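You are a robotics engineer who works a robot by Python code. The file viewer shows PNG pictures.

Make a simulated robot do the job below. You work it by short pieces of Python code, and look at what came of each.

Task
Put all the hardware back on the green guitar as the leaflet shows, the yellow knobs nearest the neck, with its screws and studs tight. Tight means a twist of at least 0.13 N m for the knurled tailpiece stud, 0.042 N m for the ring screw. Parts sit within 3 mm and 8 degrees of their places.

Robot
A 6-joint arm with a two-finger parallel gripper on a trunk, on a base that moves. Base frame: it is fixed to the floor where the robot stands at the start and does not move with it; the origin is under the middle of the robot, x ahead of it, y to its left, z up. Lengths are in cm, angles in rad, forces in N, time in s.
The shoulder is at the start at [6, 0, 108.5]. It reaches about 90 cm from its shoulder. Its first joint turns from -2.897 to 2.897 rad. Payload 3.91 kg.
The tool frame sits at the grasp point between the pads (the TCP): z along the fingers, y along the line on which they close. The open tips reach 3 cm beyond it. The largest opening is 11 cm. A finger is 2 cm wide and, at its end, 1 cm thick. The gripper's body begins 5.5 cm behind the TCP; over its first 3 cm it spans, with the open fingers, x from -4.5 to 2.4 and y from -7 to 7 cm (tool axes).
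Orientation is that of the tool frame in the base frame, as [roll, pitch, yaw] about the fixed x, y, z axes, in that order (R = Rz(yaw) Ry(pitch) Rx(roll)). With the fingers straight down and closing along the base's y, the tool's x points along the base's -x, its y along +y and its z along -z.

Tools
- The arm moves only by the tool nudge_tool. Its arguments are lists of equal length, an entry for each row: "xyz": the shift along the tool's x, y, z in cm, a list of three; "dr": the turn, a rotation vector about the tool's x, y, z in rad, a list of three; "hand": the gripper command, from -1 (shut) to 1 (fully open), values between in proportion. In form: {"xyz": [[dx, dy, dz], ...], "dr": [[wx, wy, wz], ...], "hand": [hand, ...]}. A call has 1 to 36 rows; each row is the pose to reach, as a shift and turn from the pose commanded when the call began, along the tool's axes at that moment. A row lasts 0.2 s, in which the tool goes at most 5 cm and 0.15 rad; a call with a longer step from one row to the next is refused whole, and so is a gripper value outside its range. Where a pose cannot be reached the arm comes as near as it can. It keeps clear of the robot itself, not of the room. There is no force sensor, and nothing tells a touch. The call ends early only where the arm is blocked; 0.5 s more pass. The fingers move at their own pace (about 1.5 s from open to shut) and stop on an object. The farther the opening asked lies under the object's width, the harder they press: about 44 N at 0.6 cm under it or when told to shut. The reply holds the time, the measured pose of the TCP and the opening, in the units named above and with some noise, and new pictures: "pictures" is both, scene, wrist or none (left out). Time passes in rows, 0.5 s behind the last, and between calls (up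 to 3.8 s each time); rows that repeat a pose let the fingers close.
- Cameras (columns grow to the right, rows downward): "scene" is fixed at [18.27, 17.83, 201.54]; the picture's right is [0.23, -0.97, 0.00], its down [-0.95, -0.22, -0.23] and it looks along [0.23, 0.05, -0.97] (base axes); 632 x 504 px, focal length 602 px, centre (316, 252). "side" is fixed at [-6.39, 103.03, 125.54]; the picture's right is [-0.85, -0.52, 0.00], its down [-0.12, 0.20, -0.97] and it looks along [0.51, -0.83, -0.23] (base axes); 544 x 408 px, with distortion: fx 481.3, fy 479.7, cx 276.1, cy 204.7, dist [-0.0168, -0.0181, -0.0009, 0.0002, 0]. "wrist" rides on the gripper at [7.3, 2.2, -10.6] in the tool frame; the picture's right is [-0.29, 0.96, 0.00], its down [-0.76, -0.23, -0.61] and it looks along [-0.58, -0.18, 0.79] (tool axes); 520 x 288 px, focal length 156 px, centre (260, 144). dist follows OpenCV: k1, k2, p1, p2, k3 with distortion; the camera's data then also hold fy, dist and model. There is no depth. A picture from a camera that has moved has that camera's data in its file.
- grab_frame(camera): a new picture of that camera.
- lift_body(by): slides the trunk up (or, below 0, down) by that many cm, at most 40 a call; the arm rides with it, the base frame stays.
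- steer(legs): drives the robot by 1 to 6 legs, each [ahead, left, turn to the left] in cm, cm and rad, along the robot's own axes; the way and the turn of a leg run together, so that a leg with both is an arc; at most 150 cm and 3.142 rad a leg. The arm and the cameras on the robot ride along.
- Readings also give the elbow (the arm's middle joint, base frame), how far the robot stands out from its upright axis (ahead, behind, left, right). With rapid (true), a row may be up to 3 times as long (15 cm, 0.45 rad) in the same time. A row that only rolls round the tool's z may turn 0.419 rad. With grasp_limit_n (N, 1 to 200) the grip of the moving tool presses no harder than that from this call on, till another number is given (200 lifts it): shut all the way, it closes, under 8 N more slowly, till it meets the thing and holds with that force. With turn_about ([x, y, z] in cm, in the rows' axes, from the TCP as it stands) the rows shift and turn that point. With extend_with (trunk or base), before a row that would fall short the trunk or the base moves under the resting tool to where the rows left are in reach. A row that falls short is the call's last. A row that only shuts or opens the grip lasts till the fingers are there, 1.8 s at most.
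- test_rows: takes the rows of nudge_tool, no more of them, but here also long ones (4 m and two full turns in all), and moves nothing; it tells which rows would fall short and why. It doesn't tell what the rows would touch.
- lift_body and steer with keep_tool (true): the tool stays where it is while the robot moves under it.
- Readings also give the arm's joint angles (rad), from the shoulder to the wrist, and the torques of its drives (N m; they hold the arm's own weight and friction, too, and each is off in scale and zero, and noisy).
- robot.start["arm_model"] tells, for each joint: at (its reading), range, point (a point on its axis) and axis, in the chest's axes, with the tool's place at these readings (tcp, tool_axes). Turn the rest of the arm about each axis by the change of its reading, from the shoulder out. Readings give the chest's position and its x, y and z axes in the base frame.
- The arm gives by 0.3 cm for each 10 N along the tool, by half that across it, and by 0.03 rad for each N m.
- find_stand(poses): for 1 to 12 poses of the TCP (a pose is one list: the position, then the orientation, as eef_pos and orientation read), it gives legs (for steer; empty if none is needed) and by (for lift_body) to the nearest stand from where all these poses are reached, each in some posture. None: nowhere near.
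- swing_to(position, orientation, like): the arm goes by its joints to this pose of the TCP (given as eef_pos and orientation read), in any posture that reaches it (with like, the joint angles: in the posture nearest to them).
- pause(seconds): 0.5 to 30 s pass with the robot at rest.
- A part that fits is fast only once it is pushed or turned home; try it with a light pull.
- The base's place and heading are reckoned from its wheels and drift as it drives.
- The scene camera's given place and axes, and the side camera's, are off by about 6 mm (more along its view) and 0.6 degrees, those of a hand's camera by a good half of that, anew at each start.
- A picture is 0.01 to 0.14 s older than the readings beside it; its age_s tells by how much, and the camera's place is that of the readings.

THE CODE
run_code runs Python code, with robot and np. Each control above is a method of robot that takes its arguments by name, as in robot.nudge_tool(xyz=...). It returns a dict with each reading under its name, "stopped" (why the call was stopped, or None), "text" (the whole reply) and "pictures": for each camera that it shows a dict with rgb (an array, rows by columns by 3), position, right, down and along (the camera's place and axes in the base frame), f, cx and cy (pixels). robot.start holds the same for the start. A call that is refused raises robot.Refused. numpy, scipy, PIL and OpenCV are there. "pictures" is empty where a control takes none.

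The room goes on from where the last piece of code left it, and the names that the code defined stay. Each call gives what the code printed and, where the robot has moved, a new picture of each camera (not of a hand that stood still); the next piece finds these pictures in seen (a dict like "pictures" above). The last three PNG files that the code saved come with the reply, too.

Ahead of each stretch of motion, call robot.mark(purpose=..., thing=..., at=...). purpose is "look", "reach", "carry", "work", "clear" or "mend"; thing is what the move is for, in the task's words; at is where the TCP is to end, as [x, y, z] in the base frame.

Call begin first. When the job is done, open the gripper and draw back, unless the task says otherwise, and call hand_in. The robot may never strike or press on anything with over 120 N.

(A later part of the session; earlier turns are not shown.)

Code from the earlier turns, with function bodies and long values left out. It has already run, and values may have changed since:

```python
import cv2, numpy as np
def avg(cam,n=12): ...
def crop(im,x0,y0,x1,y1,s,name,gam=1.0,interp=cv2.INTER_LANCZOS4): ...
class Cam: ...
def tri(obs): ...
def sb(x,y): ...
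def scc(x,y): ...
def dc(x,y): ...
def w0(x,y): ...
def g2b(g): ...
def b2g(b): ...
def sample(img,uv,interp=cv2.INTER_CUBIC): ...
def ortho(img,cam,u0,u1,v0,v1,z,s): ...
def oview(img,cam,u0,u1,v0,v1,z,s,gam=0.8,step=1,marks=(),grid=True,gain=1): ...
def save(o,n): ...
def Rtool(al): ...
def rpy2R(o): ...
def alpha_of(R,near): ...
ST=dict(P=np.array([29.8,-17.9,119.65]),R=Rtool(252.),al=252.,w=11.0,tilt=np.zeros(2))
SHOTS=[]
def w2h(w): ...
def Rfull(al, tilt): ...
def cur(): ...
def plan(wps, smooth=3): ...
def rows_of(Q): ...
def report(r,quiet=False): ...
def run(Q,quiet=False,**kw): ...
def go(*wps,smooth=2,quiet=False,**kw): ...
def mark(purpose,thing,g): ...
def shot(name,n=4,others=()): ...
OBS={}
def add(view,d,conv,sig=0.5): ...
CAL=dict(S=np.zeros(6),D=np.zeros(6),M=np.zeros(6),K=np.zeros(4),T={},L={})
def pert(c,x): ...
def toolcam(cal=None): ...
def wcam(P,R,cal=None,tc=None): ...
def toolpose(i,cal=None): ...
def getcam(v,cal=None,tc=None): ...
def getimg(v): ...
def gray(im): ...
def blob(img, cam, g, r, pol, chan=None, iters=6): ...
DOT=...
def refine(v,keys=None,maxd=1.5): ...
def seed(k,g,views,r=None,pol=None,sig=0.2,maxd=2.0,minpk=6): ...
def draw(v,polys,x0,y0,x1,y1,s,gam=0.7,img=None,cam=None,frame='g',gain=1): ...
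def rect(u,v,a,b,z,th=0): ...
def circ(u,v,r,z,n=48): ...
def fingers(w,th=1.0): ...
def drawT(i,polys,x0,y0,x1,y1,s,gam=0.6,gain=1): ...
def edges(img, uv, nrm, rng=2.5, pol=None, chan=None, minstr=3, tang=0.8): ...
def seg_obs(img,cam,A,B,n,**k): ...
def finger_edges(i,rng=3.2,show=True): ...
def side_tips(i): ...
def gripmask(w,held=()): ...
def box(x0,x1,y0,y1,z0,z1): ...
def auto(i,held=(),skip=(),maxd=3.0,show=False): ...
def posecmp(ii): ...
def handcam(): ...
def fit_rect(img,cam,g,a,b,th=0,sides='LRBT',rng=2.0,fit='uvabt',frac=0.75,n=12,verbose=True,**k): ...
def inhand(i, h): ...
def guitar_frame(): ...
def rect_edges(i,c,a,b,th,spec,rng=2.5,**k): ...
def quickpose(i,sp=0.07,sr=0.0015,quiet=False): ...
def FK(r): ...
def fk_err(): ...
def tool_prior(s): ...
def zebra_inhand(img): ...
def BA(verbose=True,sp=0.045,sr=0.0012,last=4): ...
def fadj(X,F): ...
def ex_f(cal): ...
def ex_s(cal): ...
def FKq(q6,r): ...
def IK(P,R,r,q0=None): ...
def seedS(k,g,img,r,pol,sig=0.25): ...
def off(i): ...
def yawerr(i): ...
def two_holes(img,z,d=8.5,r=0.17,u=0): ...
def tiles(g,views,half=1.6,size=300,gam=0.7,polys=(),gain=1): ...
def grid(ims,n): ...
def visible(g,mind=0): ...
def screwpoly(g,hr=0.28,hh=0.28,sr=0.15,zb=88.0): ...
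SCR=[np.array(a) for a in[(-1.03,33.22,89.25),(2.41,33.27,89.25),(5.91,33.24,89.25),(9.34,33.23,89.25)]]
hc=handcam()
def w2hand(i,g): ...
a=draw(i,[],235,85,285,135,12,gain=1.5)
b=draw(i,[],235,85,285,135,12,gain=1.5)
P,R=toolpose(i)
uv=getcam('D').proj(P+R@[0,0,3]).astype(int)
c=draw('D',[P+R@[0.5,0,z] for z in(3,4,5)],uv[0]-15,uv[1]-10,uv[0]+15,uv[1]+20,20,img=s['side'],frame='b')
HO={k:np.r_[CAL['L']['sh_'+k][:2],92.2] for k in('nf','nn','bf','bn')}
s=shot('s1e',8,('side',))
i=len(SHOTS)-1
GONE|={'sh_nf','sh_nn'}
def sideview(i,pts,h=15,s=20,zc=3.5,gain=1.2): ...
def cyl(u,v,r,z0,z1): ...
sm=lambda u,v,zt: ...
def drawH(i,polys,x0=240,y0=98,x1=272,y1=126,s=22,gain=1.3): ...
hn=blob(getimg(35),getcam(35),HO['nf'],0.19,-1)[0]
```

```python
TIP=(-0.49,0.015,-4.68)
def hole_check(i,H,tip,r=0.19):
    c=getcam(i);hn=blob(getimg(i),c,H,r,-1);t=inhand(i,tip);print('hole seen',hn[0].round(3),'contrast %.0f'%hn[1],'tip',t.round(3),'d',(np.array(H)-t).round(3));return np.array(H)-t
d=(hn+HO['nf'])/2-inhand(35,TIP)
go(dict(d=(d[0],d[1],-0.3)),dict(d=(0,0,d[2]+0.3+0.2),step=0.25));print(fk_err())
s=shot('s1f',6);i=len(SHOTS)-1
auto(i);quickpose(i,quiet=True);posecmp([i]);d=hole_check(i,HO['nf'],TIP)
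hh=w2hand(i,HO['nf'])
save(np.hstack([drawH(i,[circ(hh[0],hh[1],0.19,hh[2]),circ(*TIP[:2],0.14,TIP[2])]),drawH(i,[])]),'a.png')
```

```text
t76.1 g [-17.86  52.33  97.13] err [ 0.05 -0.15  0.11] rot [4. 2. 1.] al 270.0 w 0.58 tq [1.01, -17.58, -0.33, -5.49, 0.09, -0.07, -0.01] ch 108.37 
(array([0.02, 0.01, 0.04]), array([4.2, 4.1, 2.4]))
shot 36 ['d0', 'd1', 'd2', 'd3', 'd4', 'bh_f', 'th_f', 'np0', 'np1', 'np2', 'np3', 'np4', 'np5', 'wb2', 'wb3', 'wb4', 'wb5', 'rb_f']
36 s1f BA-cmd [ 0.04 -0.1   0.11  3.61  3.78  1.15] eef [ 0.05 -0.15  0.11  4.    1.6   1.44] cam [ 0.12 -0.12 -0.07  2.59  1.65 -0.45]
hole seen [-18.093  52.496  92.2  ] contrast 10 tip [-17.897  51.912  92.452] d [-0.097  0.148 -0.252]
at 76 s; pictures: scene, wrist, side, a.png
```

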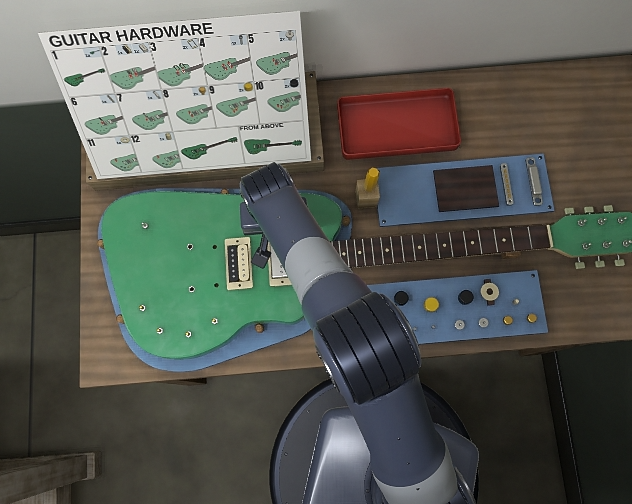

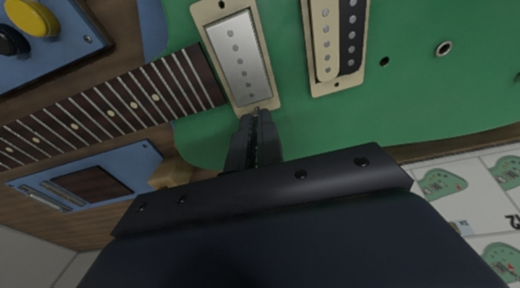

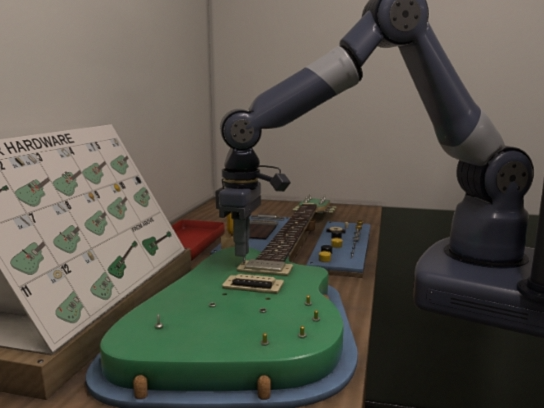

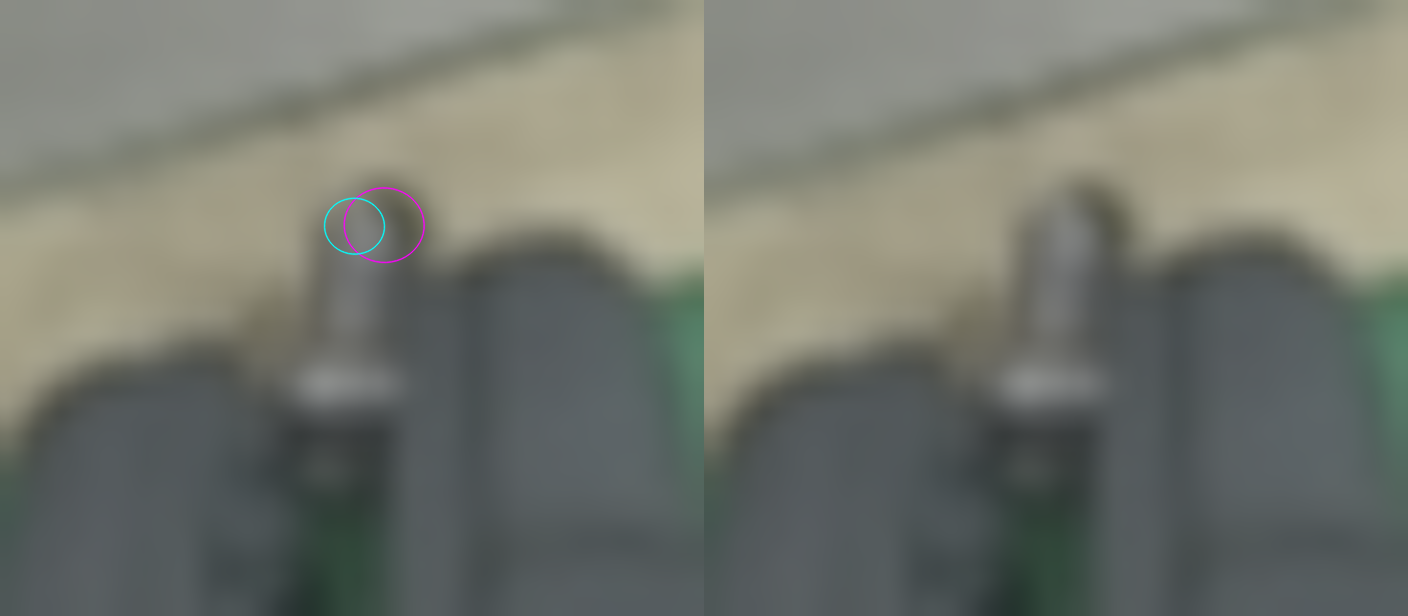

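```python
def look(name,H,tip,n=4,held=(),skip=(),show=True,r=0.19,rt=0.14):
    s=shot(name,n);i=len(SHOTS)-1
    auto(i,held,skip=skip);quickpose(i,quiet=True);t=inhand(i,tip);d=np.array(H)-t
    print('off',off(i).round(2),'tip',t.round(3),'to go',d.round(3))
    if show:
        hh=w2hand(i,H);save(np.hstack([drawH(i,[circ(hh[0],hh[1],r,hh[2]),circ(*tip[:2],rt,tip[2])],s=16),drawH(i,[],s=16)]),'a.png')
    return i,d
go(dict(d=(-0.08,0.125,-0.17),n=2),smooth=1)
i,d=look('s1g',HO['nf'],TIP)
```

```text
t76.6 g [-17.94  52.47  97.04] err [ 0.05 -0.14  0.19] rot [4. 2. 1.] al 270.0 w 0.58 tq [0.66, -17.63, -0.39, -5.85, 0.02, 0.07, 0.06] ch 108.37 
shot 37 ['d0', 'd1', 'd2', 'd3', 'd4', 'bh_f', 'th_f', 'np0', 'np1', 'np2', 'np3', 'np4', 'np5', 'wb2', 'wb3', 'wb4', 'wb5', 'rb_f']
off [ 0.07 -0.09  0.14] tip [-17.956  52.052  92.308] to go [-0.039  0.008 -0.108]
at 77 s; pictures: scene, wrist, side, a.png
```

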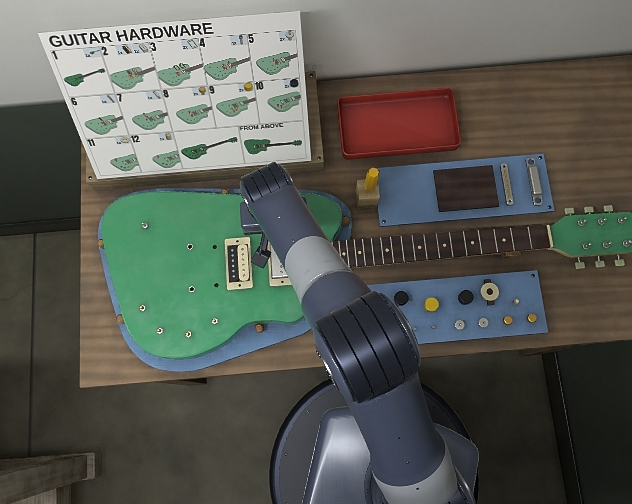

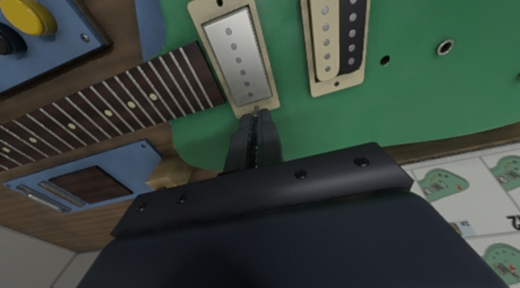

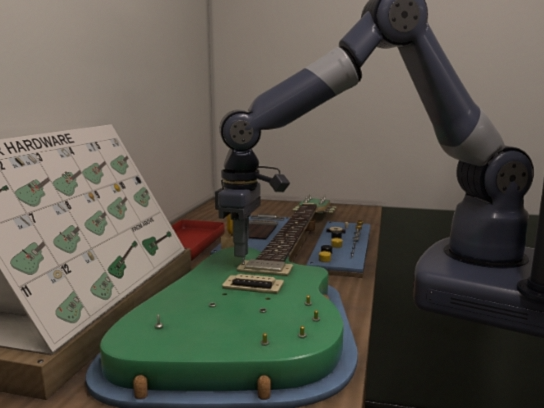

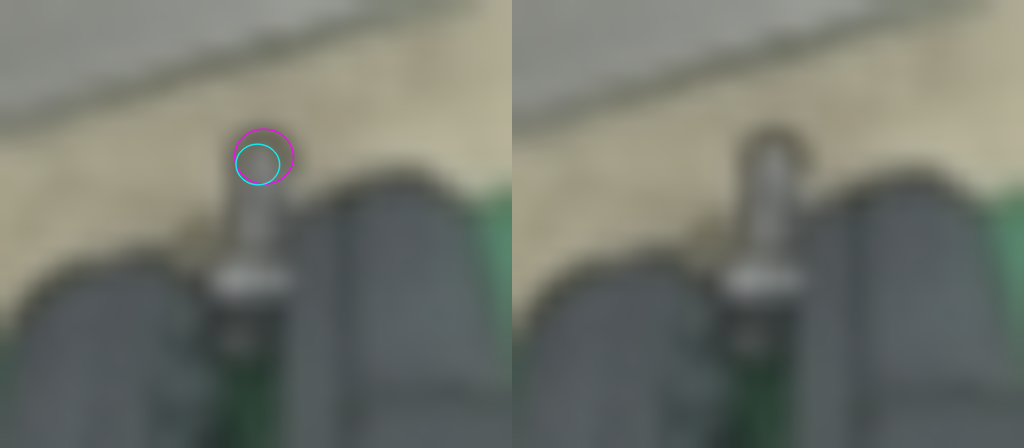

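```python
go(dict(d=(-0.025,0,-0.33),step=0.17),smooth=1)
i,d=look('s1h',HO['nf'],TIP)
```

```text
t77.2 g [-17.94  52.44  96.69] err [ 0.07 -0.17  0.17] rot [4. 2. 1.] al 270.0 w 0.58 tq [1.05, -17.97, -0.38, -5.44, 0.11, -0.04, 0.01] ch 108.37 
shot 38 ['d0', 'd1', 'd2', 'd3', 'd4', 'bh_f', 'th_f', 'np0', 'np1', 'np2', 'np3', 'np4', 'np5', 'wb2', 'wb3', 'wb4', 'wb5', 'rb_f']
off [ 0.11 -0.11  0.15] tip [-17.936  52.027  91.99 ] to go [-0.059  0.032  0.21 ]
at 77 s; pictures: scene, wrist, side, a.png
```

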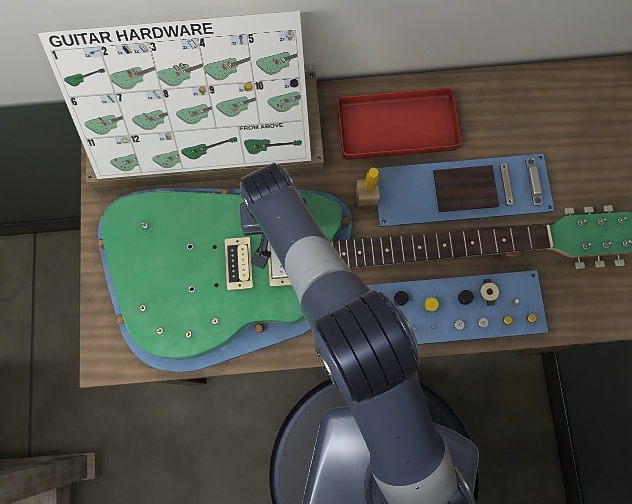

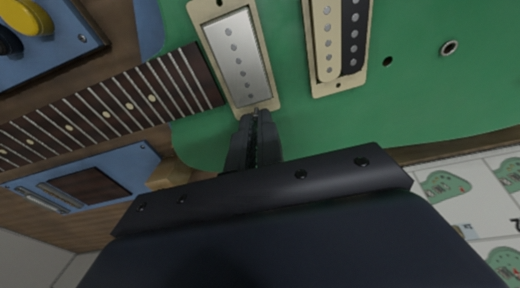

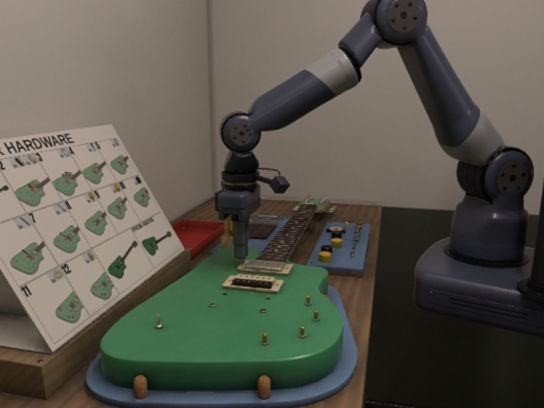

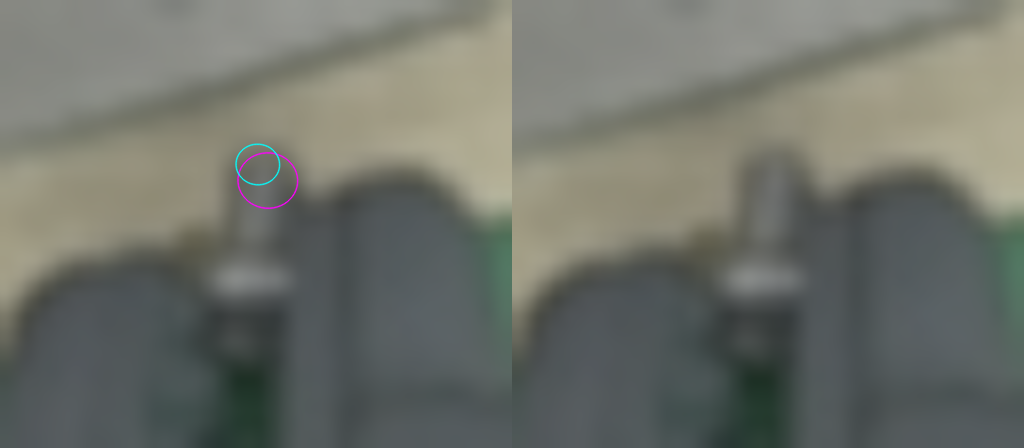

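```python
go(dict(d=(-0.04,0.025,-0.55),step=0.19),smooth=1)
i,d=look('s1i',HO['nf'],TIP)
```

```text
t78.1 g [-17.99  52.49  96.04] err [ 0.06 -0.15  0.07] rot [4. 2. 1.] al 270.0 w 0.58 tq [0.7, -17.68, -0.41, -5.3, 0.11, -0.06, 0.05] ch 108.37 
shot 39 ['d0', 'd1', 'd2', 'd3', 'd4', 'bh_f', 'th_f', 'np0', 'np1', 'np2', 'np3', 'np4', 'np5', 'wb2', 'wb3', 'wb4', 'wb5', 'rb_f']
off [ 0.08 -0.09  0.14] tip [-18.003  52.071  91.428] to go [ 0.009 -0.011  0.772]
at 78 s; pictures: scene, wrist, side, a.png
```

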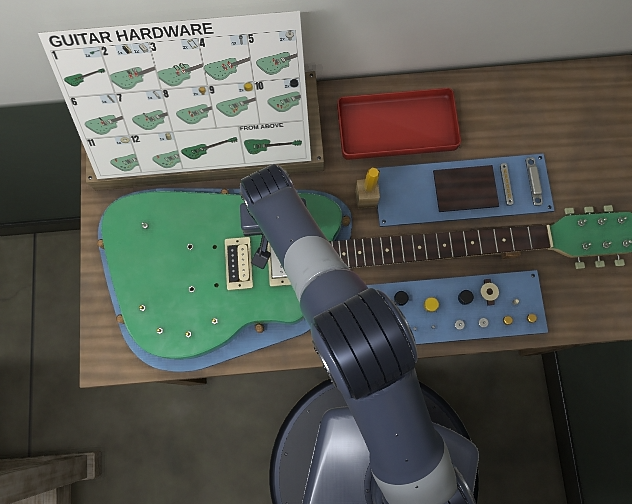

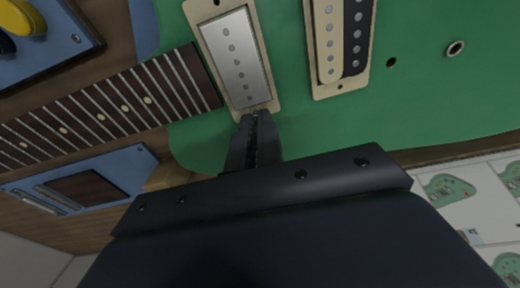

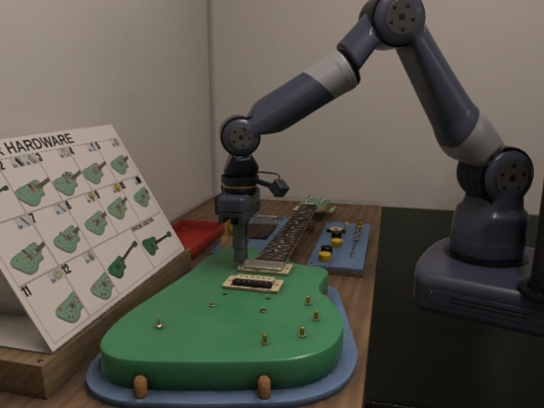

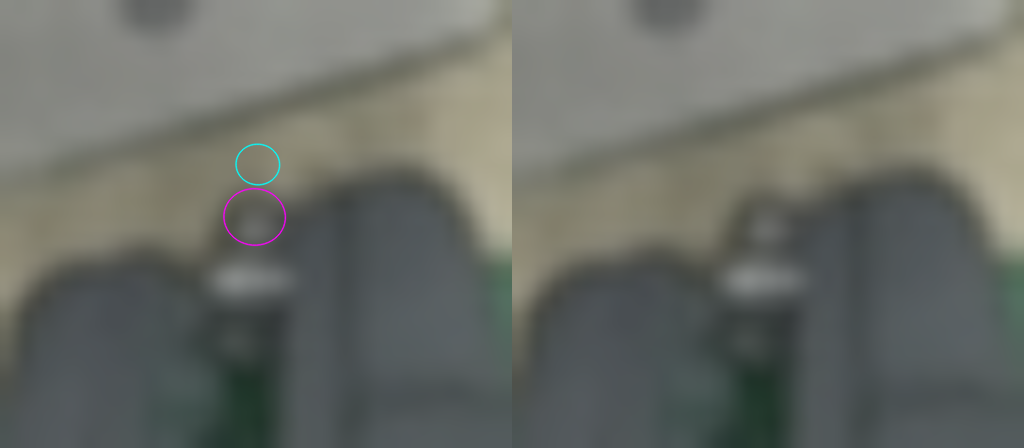

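```python
def fz(ref):  # vertical force from shoulder torque change
    r=ST['r'];rad=np.hypot(r['eef_pos'][0]-6,r['eef_pos'][1])/100
    return (r['joint torques'][1]-ref)/rad
ref=ST['r']['joint torques'][1]
for k in range(2):
    go(dict(d=(0,0,-0.33),step=0.17),smooth=1);print('F %.1f'%fz(ref))
    if fz(ref)>2.5: break
i,d=look('s1j',HO['nf'],TIP)
```

```text
t79.0 g [-17.79  52.43  95.79] err [ 0.27 -0.2   0.15] rot [4. 2. 1.] al 270.0 w 0.58 tq [0.33, -18.31, -0.34, -5.52, 0.06, -0.08, 0.04] ch 108.37 
F -1.2
t79.6 g [-17.91  52.41  95.46] err [ 0.14 -0.23  0.15] rot [2. 2. 1.] al 270.0 w 0.59 tq [1.54, -17.23, -0.3, -5.71, -0.11, -0.25, -0.03] ch 108.37 
F 0.9
shot 40 ['d0', 'd1', 'd2', 'd3', 'd4', 'bh_f', 'th_f', 'np0', 'np1', 'np2', 'np3', 'np4', 'np5', 'wb2', 'wb3', 'wb4', 'wb5', 'rb_f']
off [ 0.08 -0.04  0.15] tip [-18.009  52.12   90.776] to go [ 0.015 -0.061  1.424]
at 80 s; pictures: scene, wrist, side, a.png
```

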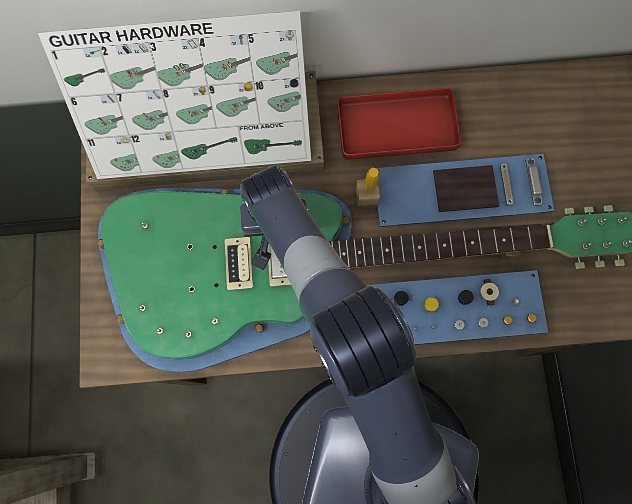

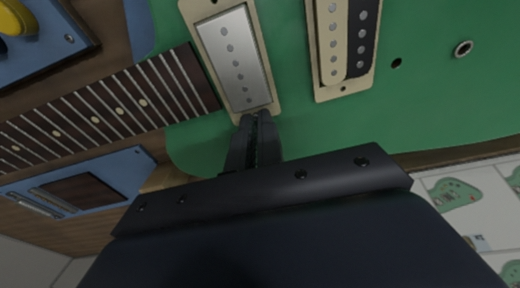

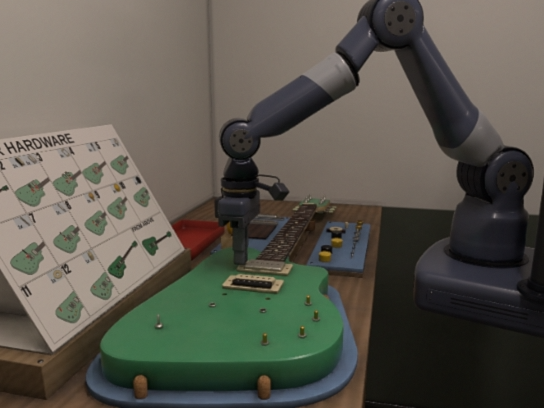

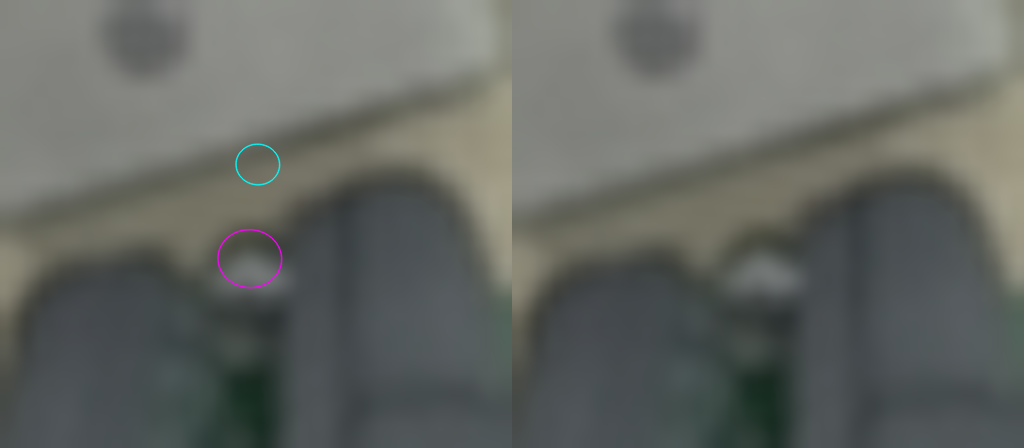

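```python
mark('clear','ring screw',(-18,52,98))
go(dict(w=1.6),smooth=1,quiet=True)
go(dict(d=(0,0,2.2),step=1.1),quiet=True)
s=shot('s1k',6,('side',));i=len(SHOTS)-1
auto(i);quickpose(i,quiet=True)
H=HO['nf']
pol=[circ(H[0],H[1],0.3,z) for z in(92.2,92.5,92.8)]
a=tiles(H+[0,0,.3],[i],1.0,500,polys=pol,gain=1.3)+tiles(H+[0,0,.3],[i],1.0,500,gain=1.3)
c=getcam('D');uv=c.proj(g2b(H)).astype(int)
a.append(draw('D',[[H+[0,0,z],H+[0,1,z]] for z in(0,0.3,0.6)],uv[0]-10,uv[1]-12,uv[0]+10,uv[1]+8,25,img=s['side']))
save(np.hstack(a),'a.png')
```

```text
shot 41 ['d0', 'd1', 'd2', 'd3', 'd4', 'd5', 'bh_f', 'th_f', 'np0', 'np1', 'np2', 'np3', 'np4', 'np5', 'wb2', 'wb3', 'wb4', 'wb5', 'rb_f']
at 81 s; pictures: scene, wrist, side, a.png
```

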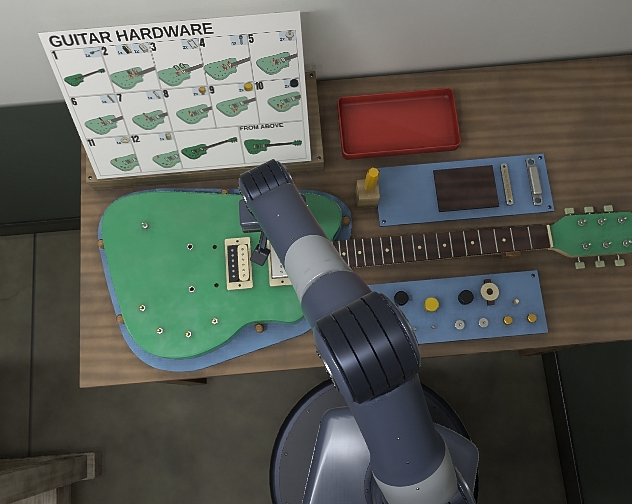

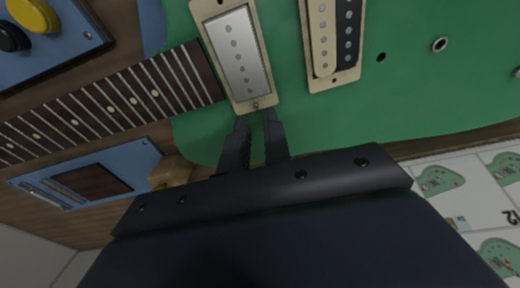

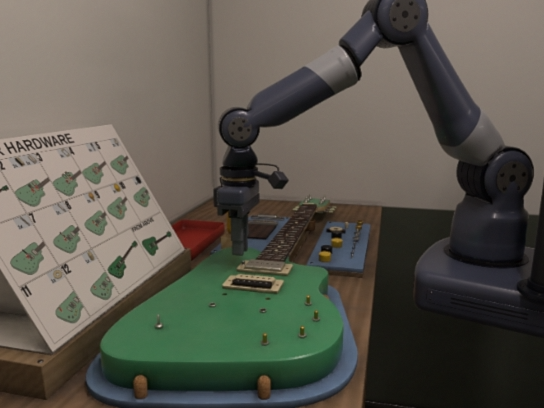

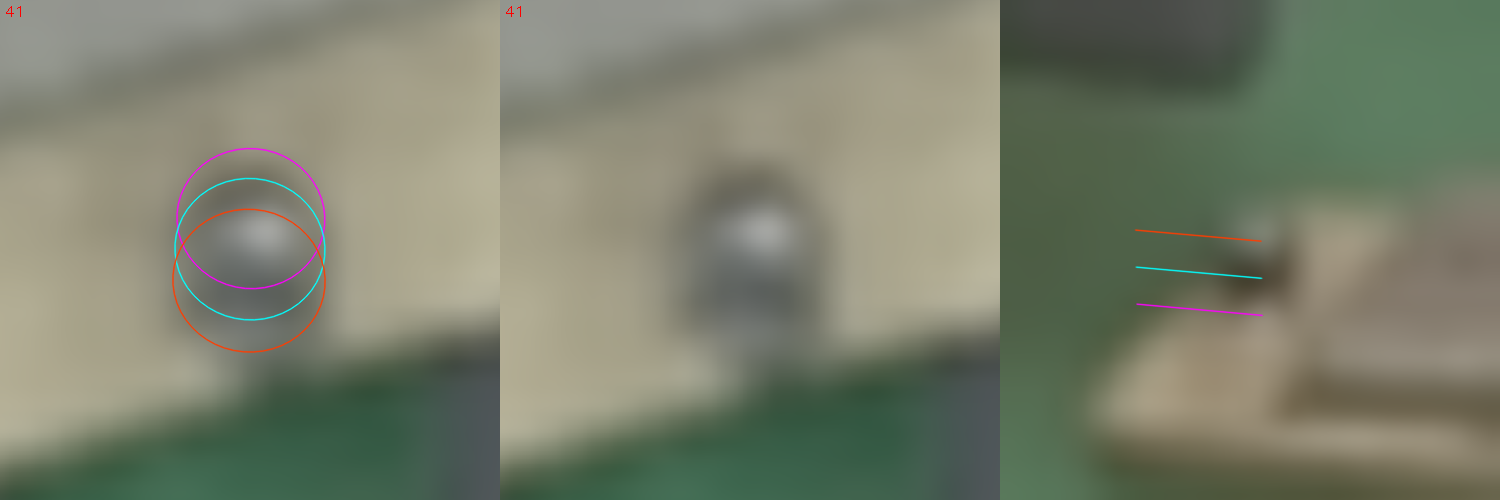

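```python
def reach_screw(k,via):
    g=SCR[k]+[-0.5,0,2.58]
    mark('reach','ring screw',g)
    go(*via,dict(p=g+[-0.13,0.05,3],al=360,w=1.6),dict(p=g+[-0.13,0.05,0],step=1.3))
    s=shot('sc%d'%k,6);i=len(SHOTS)-1
    auto(i,show=True);quickpose(i,quiet=True);h=w2hand(i,SCR[k]);print('head in hand',h.round(3),'off',off(i).round(2))
    save(np.hstack([drawH(i,cyl(h[0],h[1],0.3,h[2],h[2]-0.3)+[circ(h[0],h[1],0.14,h[2]-1.27)],s=16,gain=1.6),drawH(i,[],s=16,gain=1.6)]),'a.png')
    return i,h
i,h=reach_screw(1,[dict(p=(-16,49,99.5),al=280),dict(p=(-1,36,99),al=350)])
```

```text
t84.9 g [ 1.86 33.11 91.9 ] err [ 0.08 -0.21  0.07] rot [-6. -2. -1.] al 360.0 w 1.58 tq [0.77, -10.13, -0.36, -2.81, 0.05, -0.01, 0.05] ch 108.52 
shot 42 {'d3': (1.0, 0.3), 'd4': (1.1, 0.3)}
head in hand [-0.562 -0.097 -2.696] off [ 0.06 -0.14  0.11]
at 85 s; pictures: scene, wrist, side, a.png
```

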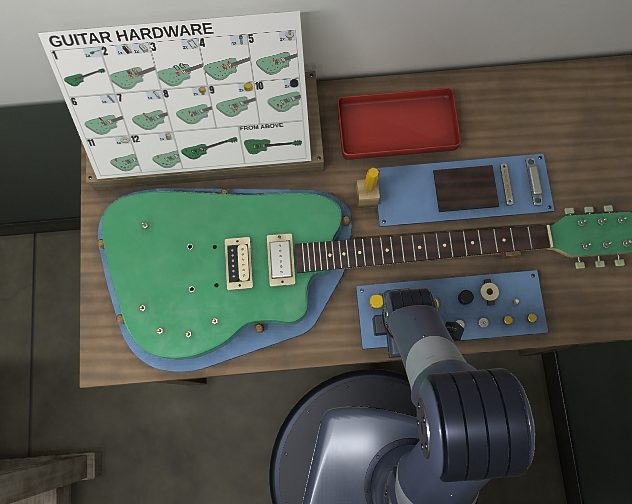

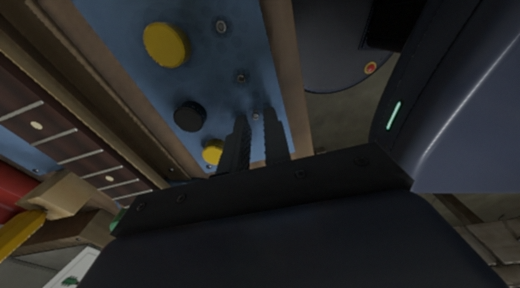

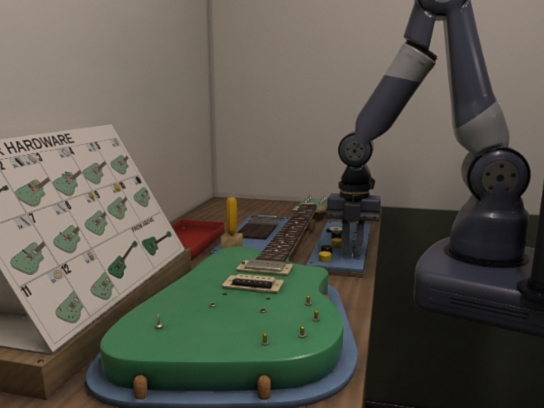

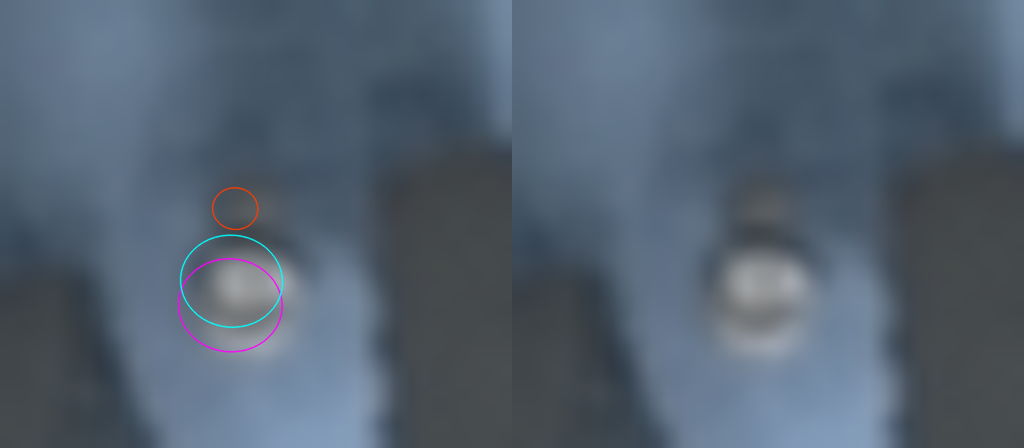

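```python
def grip_carry_screw(h,key,al):
    H=HO[key];dz=-2.58-h[2]
    go(dict(d=(0,0,-dz),w=1.2),dict(w=0.0),smooth=1,grasp_limit_n=20)
    assert 0.5<ST['r']['grip_width']<0.66
    sg=1 if al==270 else -1
    p=np.array([H[0]-0.05,H[1]+sg*0.53+0.05,97.1])
    mark('carry','ring screw',p-[0,0,1.6])
    mid=dict(p=(p[0]+1.5,p[1]-1,99.3),al=al+sg*5)
    go(dict(d=(0,0,1.2),step=0.5),dict(z=96,step=1.6),dict(p=(-3,38,99.3),al=360-sg*20),mid,dict(p=p+[0,0,1],al=al,step=1.5),dict(p=p,step=0.5))
i0=i
grip_carry_screw(h,'bf',270)
TIP=(-0.53,0.015,-4.68)
i,d=look('s2a',HO['bf'],TIP,6,skip=['rb_f'])
save(np.hstack([drawH(i,sm(-0.54,0.0,4.68),s=16),drawH(i,[],s=16),sideview(i,[[0.54,0,z] for z in(3,4,4.7)],14,16)]),'b.png')
```

```text
t85.8 g [ 1.84 33.24 91.89] err [ 0.06 -0.08  0.18] rot [-6. -4. -1.] al 360.0 w 0.59 tq [0.53, -10.07, -0.34, -2.87, 0.09, 0.03, 0.05] ch 108.52 
t90.4 g [-25.97  52.44  97.17] err [ 0.06 -0.19  0.07] rot [ 4. -1.  0.] al 270.0 w 0.58 tq [1.19, -19.44, -0.32, -5.76, 0.14, -0.01, -0.03] ch 108.53 
shot 43 ['d0', 'd1', 'd2', 'd3', 'bh_f', 'th_f', 'np0', 'np1', 'np2', 'np3', 'np4', 'np5', 'wb0', 'wb1', 'wb2', 'wb3', 'wb4', 'wb5']
off [ 0.13 -0.1   0.01] tip [-25.907  52.023  92.431] to go [-0.067  0.026 -0.231]
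Traceback (most recent call last):
  File "code65", line 15, in <module>
    save(np.hstack([drawH(i,sm(-0.54,0.0,4.68),s=16),drawH(i,[],s=16),sideview(i,[[0.54,0,z] for z in(3,4,4.7)],14,16)]),'b.png')
                                                                      ~~~~~~~~^^^^^^^^^^^^^^^^^^^^^^^^^^^^^^^^^^^^^^^^
  File "code56", line 12, in sideview
    return draw('D',[P+np.array(p,float)@R.T for p in pts],uv[0]-h,uv[1]-h,uv[0]+h,uv[1]+h,s,img=SHOTS[i]['side'],frame='b',gain=gain)
                                                                                                 ~~~~~~~~^^^^^^^^
KeyError: 'side'
at 90 s; pictures: scene, wrist, side, a.png
```

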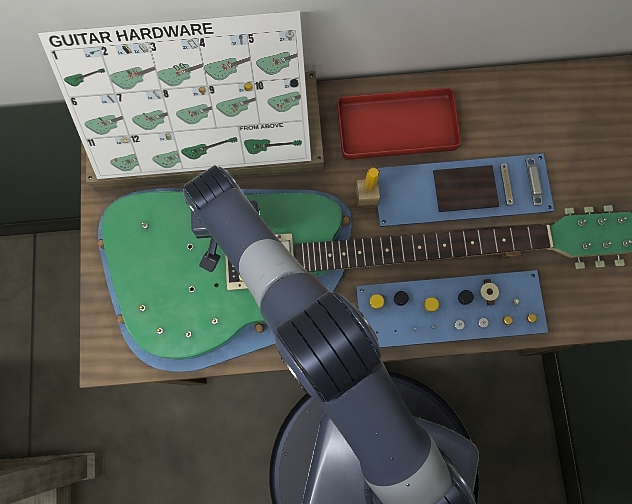

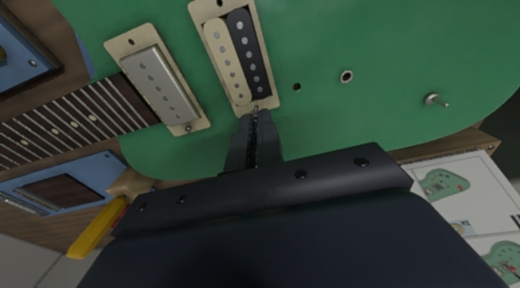

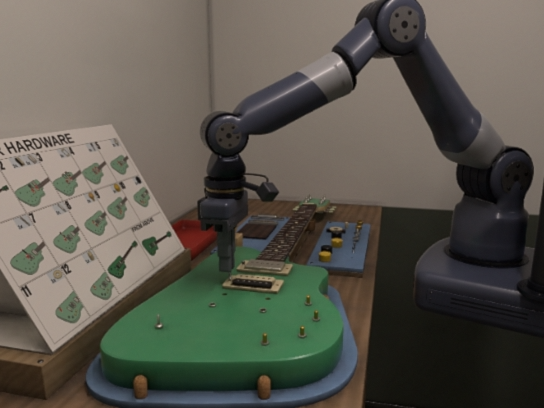

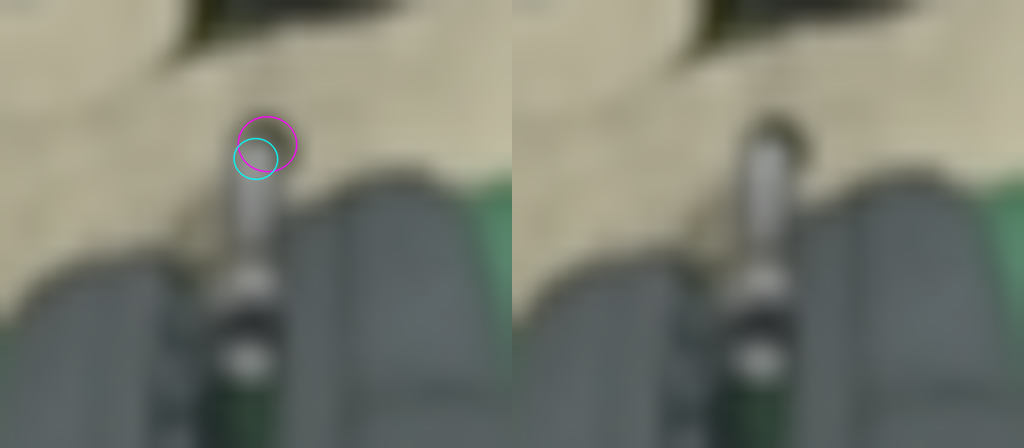

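```python
ref=ST['r']['joint torques'][1]
go(dict(d=(d[0]-0.01,d[1],-0.1)),dict(d=(0,0,-0.38),step=0.19),smooth=1);print('F %.1f'%fz(ref))
i,d=look('s2b',HO['bf'],TIP,4,skip=['rb_f'])
```

```text
t91.4 g [-25.96  52.42  96.55] err [ 0.14 -0.24 -0.07] rot [ 4. -2.  0.] al 270.0 w 0.58 tq [0.95, -19.18, -0.35, -6.19, 0.11, 0.0, 0.02] ch 108.53 
F 0.5
shot 44 ['d0', 'd1', 'd2', 'd3', 'bh_f', 'th_f', 'np0', 'np1', 'np2', 'np3', 'np4', 'np5', 'wb0', 'wb1', 'wb2', 'wb3', 'wb4', 'wb5']
off [ 0.06 -0.08 -0.  ] tip [-26.049  52.062  91.936] to go [ 0.075 -0.014  0.264]
at 91 s; pictures: scene, wrist, side, a.png
```

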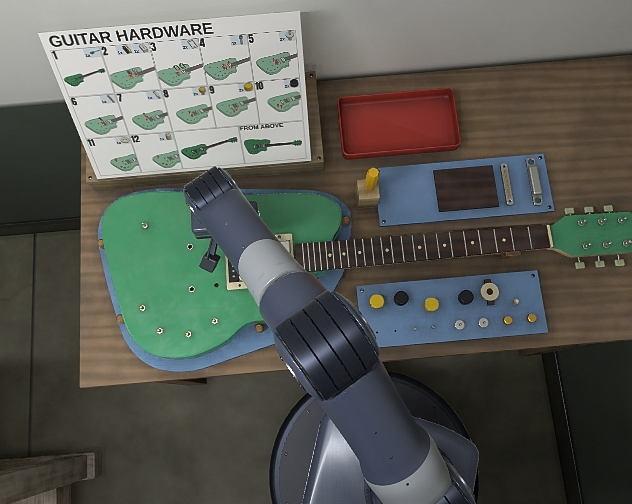

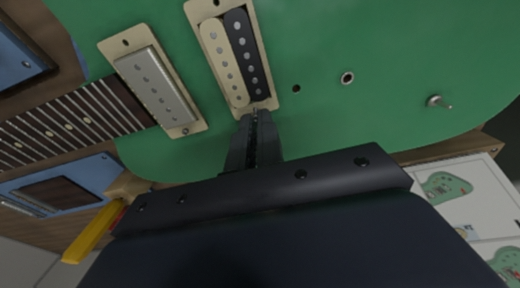

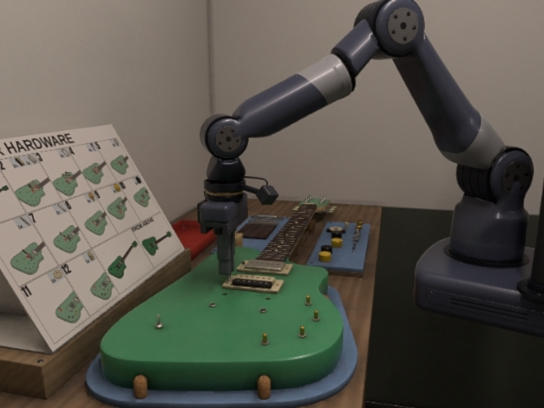

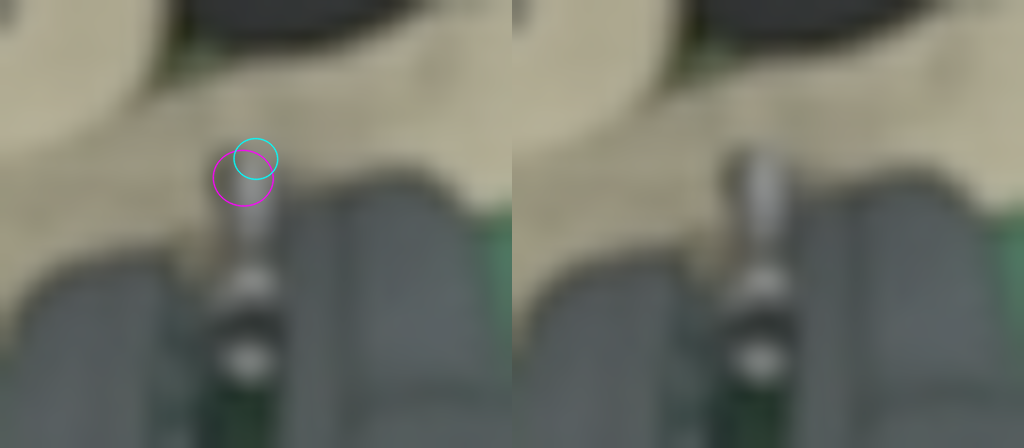

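```python
go(dict(d=(0.04,-0.005,-0.2)),dict(d=(0,0,-0.85),step=0.22),smooth=1);print('F %.1f'%fz(ref))
i,d=look('s2c',HO['bf'],TIP,4,skip=['rb_f'])
assert fz(ref)<4 and abs(d[2]-1.33)<0.15
mark('clear','ring screw',(-26,52,98))
go(dict(w=1.6),smooth=1,quiet=True)
GONE|={'rb_f'}
for k in (2,3): SCR[k]=SCR[k]+[0,-0.07,0]
i,h=reach_screw(2,[dict(d=(0,0,3),step=1.5),dict(p=(-22,49,99.5),al=280),dict(p=(2,36,99),al=350)])
```

```text
t92.7 g [-25.92  52.55  95.49] err [ 0.14 -0.1  -0.08] rot [ 4. -2.  0.] al 270.0 w 0.58 tq [1.17, -19.49, -0.35, -6.0, 0.06, -0.03, -0.02] ch 108.53 
F -0.1
shot 45 ['d0', 'd1', 'd2', 'bh_f', 'th_f', 'np0', 'np1', 'np2', 'np3', 'np4', 'np5', 'wb0', 'wb1', 'wb2', 'wb3', 'wb4', 'wb5']
off [ 0.09 -0.05  0.  ] tip [-25.977  52.082  90.889] to go [ 0.003 -0.034  1.311]
t97.5 g [ 5.54 32.97 92.03] err [ 0.26 -0.25  0.2 ] rot [-4. -5. -2.] al 360.0 w 1.57 tq [0.69, -10.14, -0.34, -2.61, 0.05, -0.02, 0.05] ch 108.54 
shot 46 {'d4': (0.1, -0.5), 'd5': (0.1, -0.5)}
head in hand [-0.499 -0.094 -2.784] off [ 0.12 -0.13  0.2 ]
at 98 s; pictures: scene, wrist, side, a.png
```

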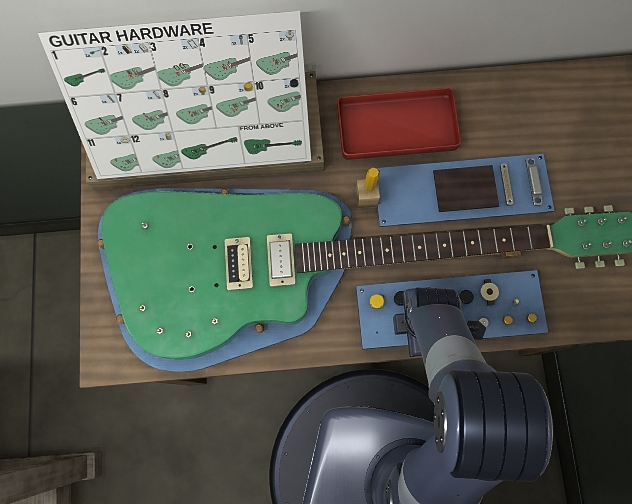

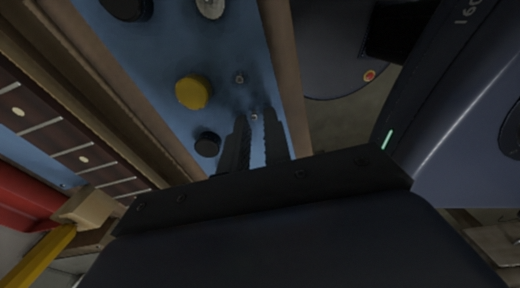

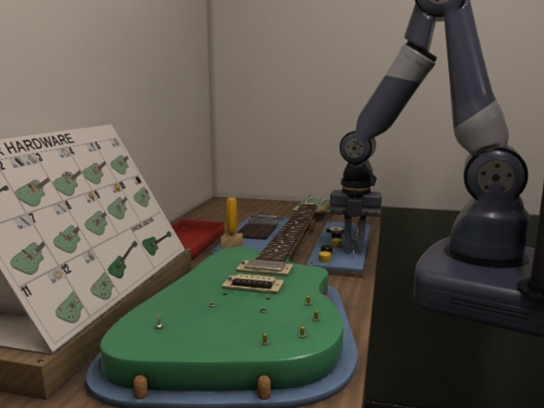

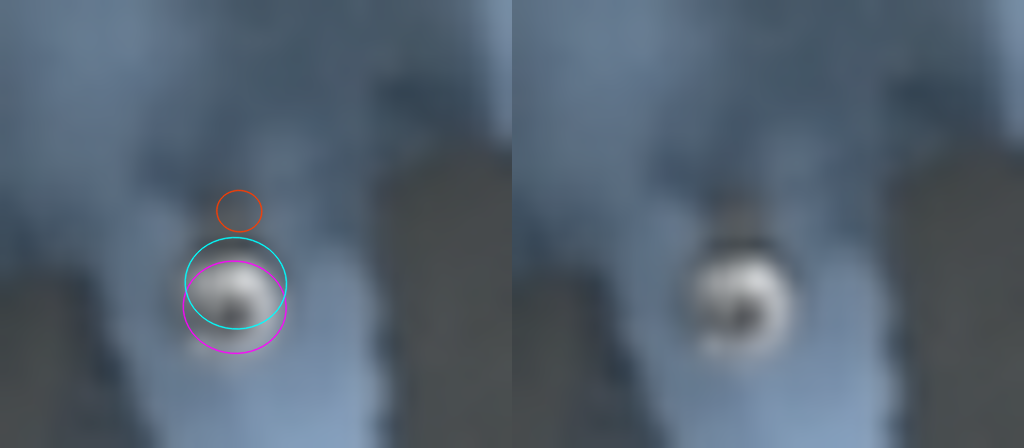

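```python
def grip_carry_screw(h,key,al,dv=0):
    H=HO[key];dz=-2.58-h[2]
    go(dict(d=(0,dv,-dz),w=1.2),dict(w=0.0),smooth=1,grasp_limit_n=20)
    assert 0.5<ST['r']['grip_width']<0.66
    sg=1 if al==270 else -1
    p=np.array([H[0]-0.08,H[1]+sg*0.52+0.08,97.1])
    mark('carry','ring screw',p-[0,0,1.6])
    mid=dict(p=(p[0]+1.5,p[1]-1,99.3),al=al+sg*5)
    go(dict(d=(0,0,1.2),step=0.5),dict(z=96,step=1.6),dict(p=(0,37,99.3),al=360-sg*20),mid,dict(p=p+[0,0,1],al=al,step=1.5),dict(p=p,step=0.5))
grip_carry_screw(h,'nn',450,0.08)
TIP=(-0.50,0.015,-4.68)
i,d=look('s3a',HO['nn'],TIP,6)
```

```text
t98.4 g [ 5.4  33.07 91.85] err [ 0.12 -0.23  0.22] rot [-6. -5. -2.] al 360.0 w 0.58 tq [0.84, -9.71, -0.44, -2.77, 0.07, -0.01, 0.02] ch 108.54 
t102.9 g [-18.05  42.99  97.27] err [-0.02 -0.16  0.17] rot [-4. -2. -4.] al 450.0 w 0.58 tq [1.07, -14.07, -0.45, -5.14, 0.08, -0.07, 0.0] ch 108.35 
shot 47 ['d0', 'bh_f', 'bh_n', 'th_f', 'th_n', 'np0', 'np1', 'np2', 'np3', 'np4', 'np5', 'wb0', 'wb1', 'wb2', 'wb3', 'wb4', 'wb5', 'rb_n', 'sm0']
off [-0.03 -0.03  0.13] tip [-18.017  43.601  92.548] to go [ 0.069 -0.01  -0.348]
at 103 s; pictures: scene, wrist, side, a.png
```

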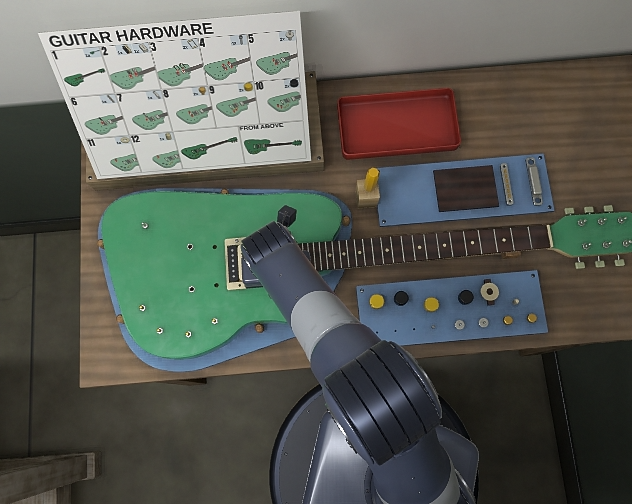

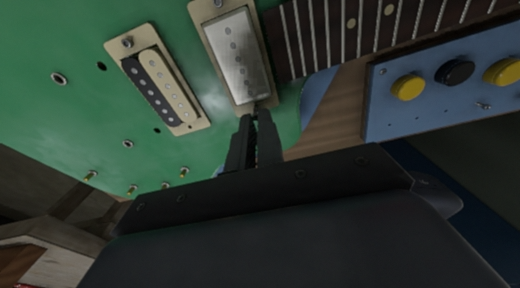

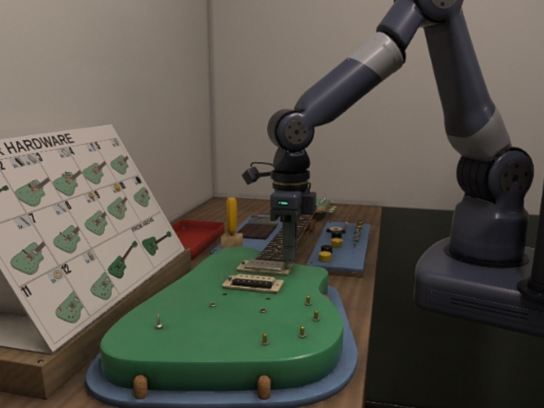

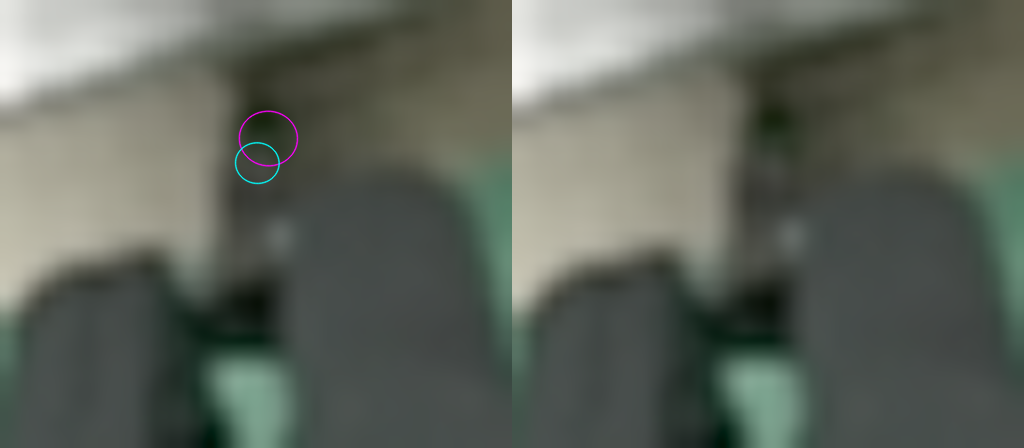

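```python
DOT.pop('sm0');[OBS.pop(k) for k in list(OBS) if k[1]=='sm0'];CAL['L'].pop('sm0')
ref=ST['r']['joint torques'][1]
go(dict(d=(0.045,-0.01,-0.28),n=2),smooth=1);print('F %.1f'%fz(ref))
i,d=look('s3b',HO['nn'],TIP,12)
hh=w2hand(i,HO['nn'])
save(np.hstack([drawH(i,[circ(hh[0],hh[1],0.19,hh[2])]+sm(-0.5,0.015,4.68),s=20,gain=3),drawH(i,[],s=20,gain=3)]),'a.png')
```

```text
t103.6 g [-17.91  42.85  96.99] err [ 0.07 -0.29  0.17] rot [-4. -2. -5.] al 450.0 w 0.58 tq [1.26, -14.32, -0.4, -4.81, 0.11, -0.05, -0.02] ch 108.35 
F -0.6
shot 48 ['d0', 'bh_f', 'bh_n', 'th_f', 'th_n', 'np0', 'np1', 'np2', 'np3', 'np4', 'np5', 'wb0', 'wb1', 'wb2', 'wb3', 'wb4', 'wb5', 'rb_n']
off [ 0.03 -0.1   0.08] tip [-17.922  43.528  92.222] to go [-0.025  0.063 -0.022]
at 104 s; pictures: scene, wrist, side, a.png
```

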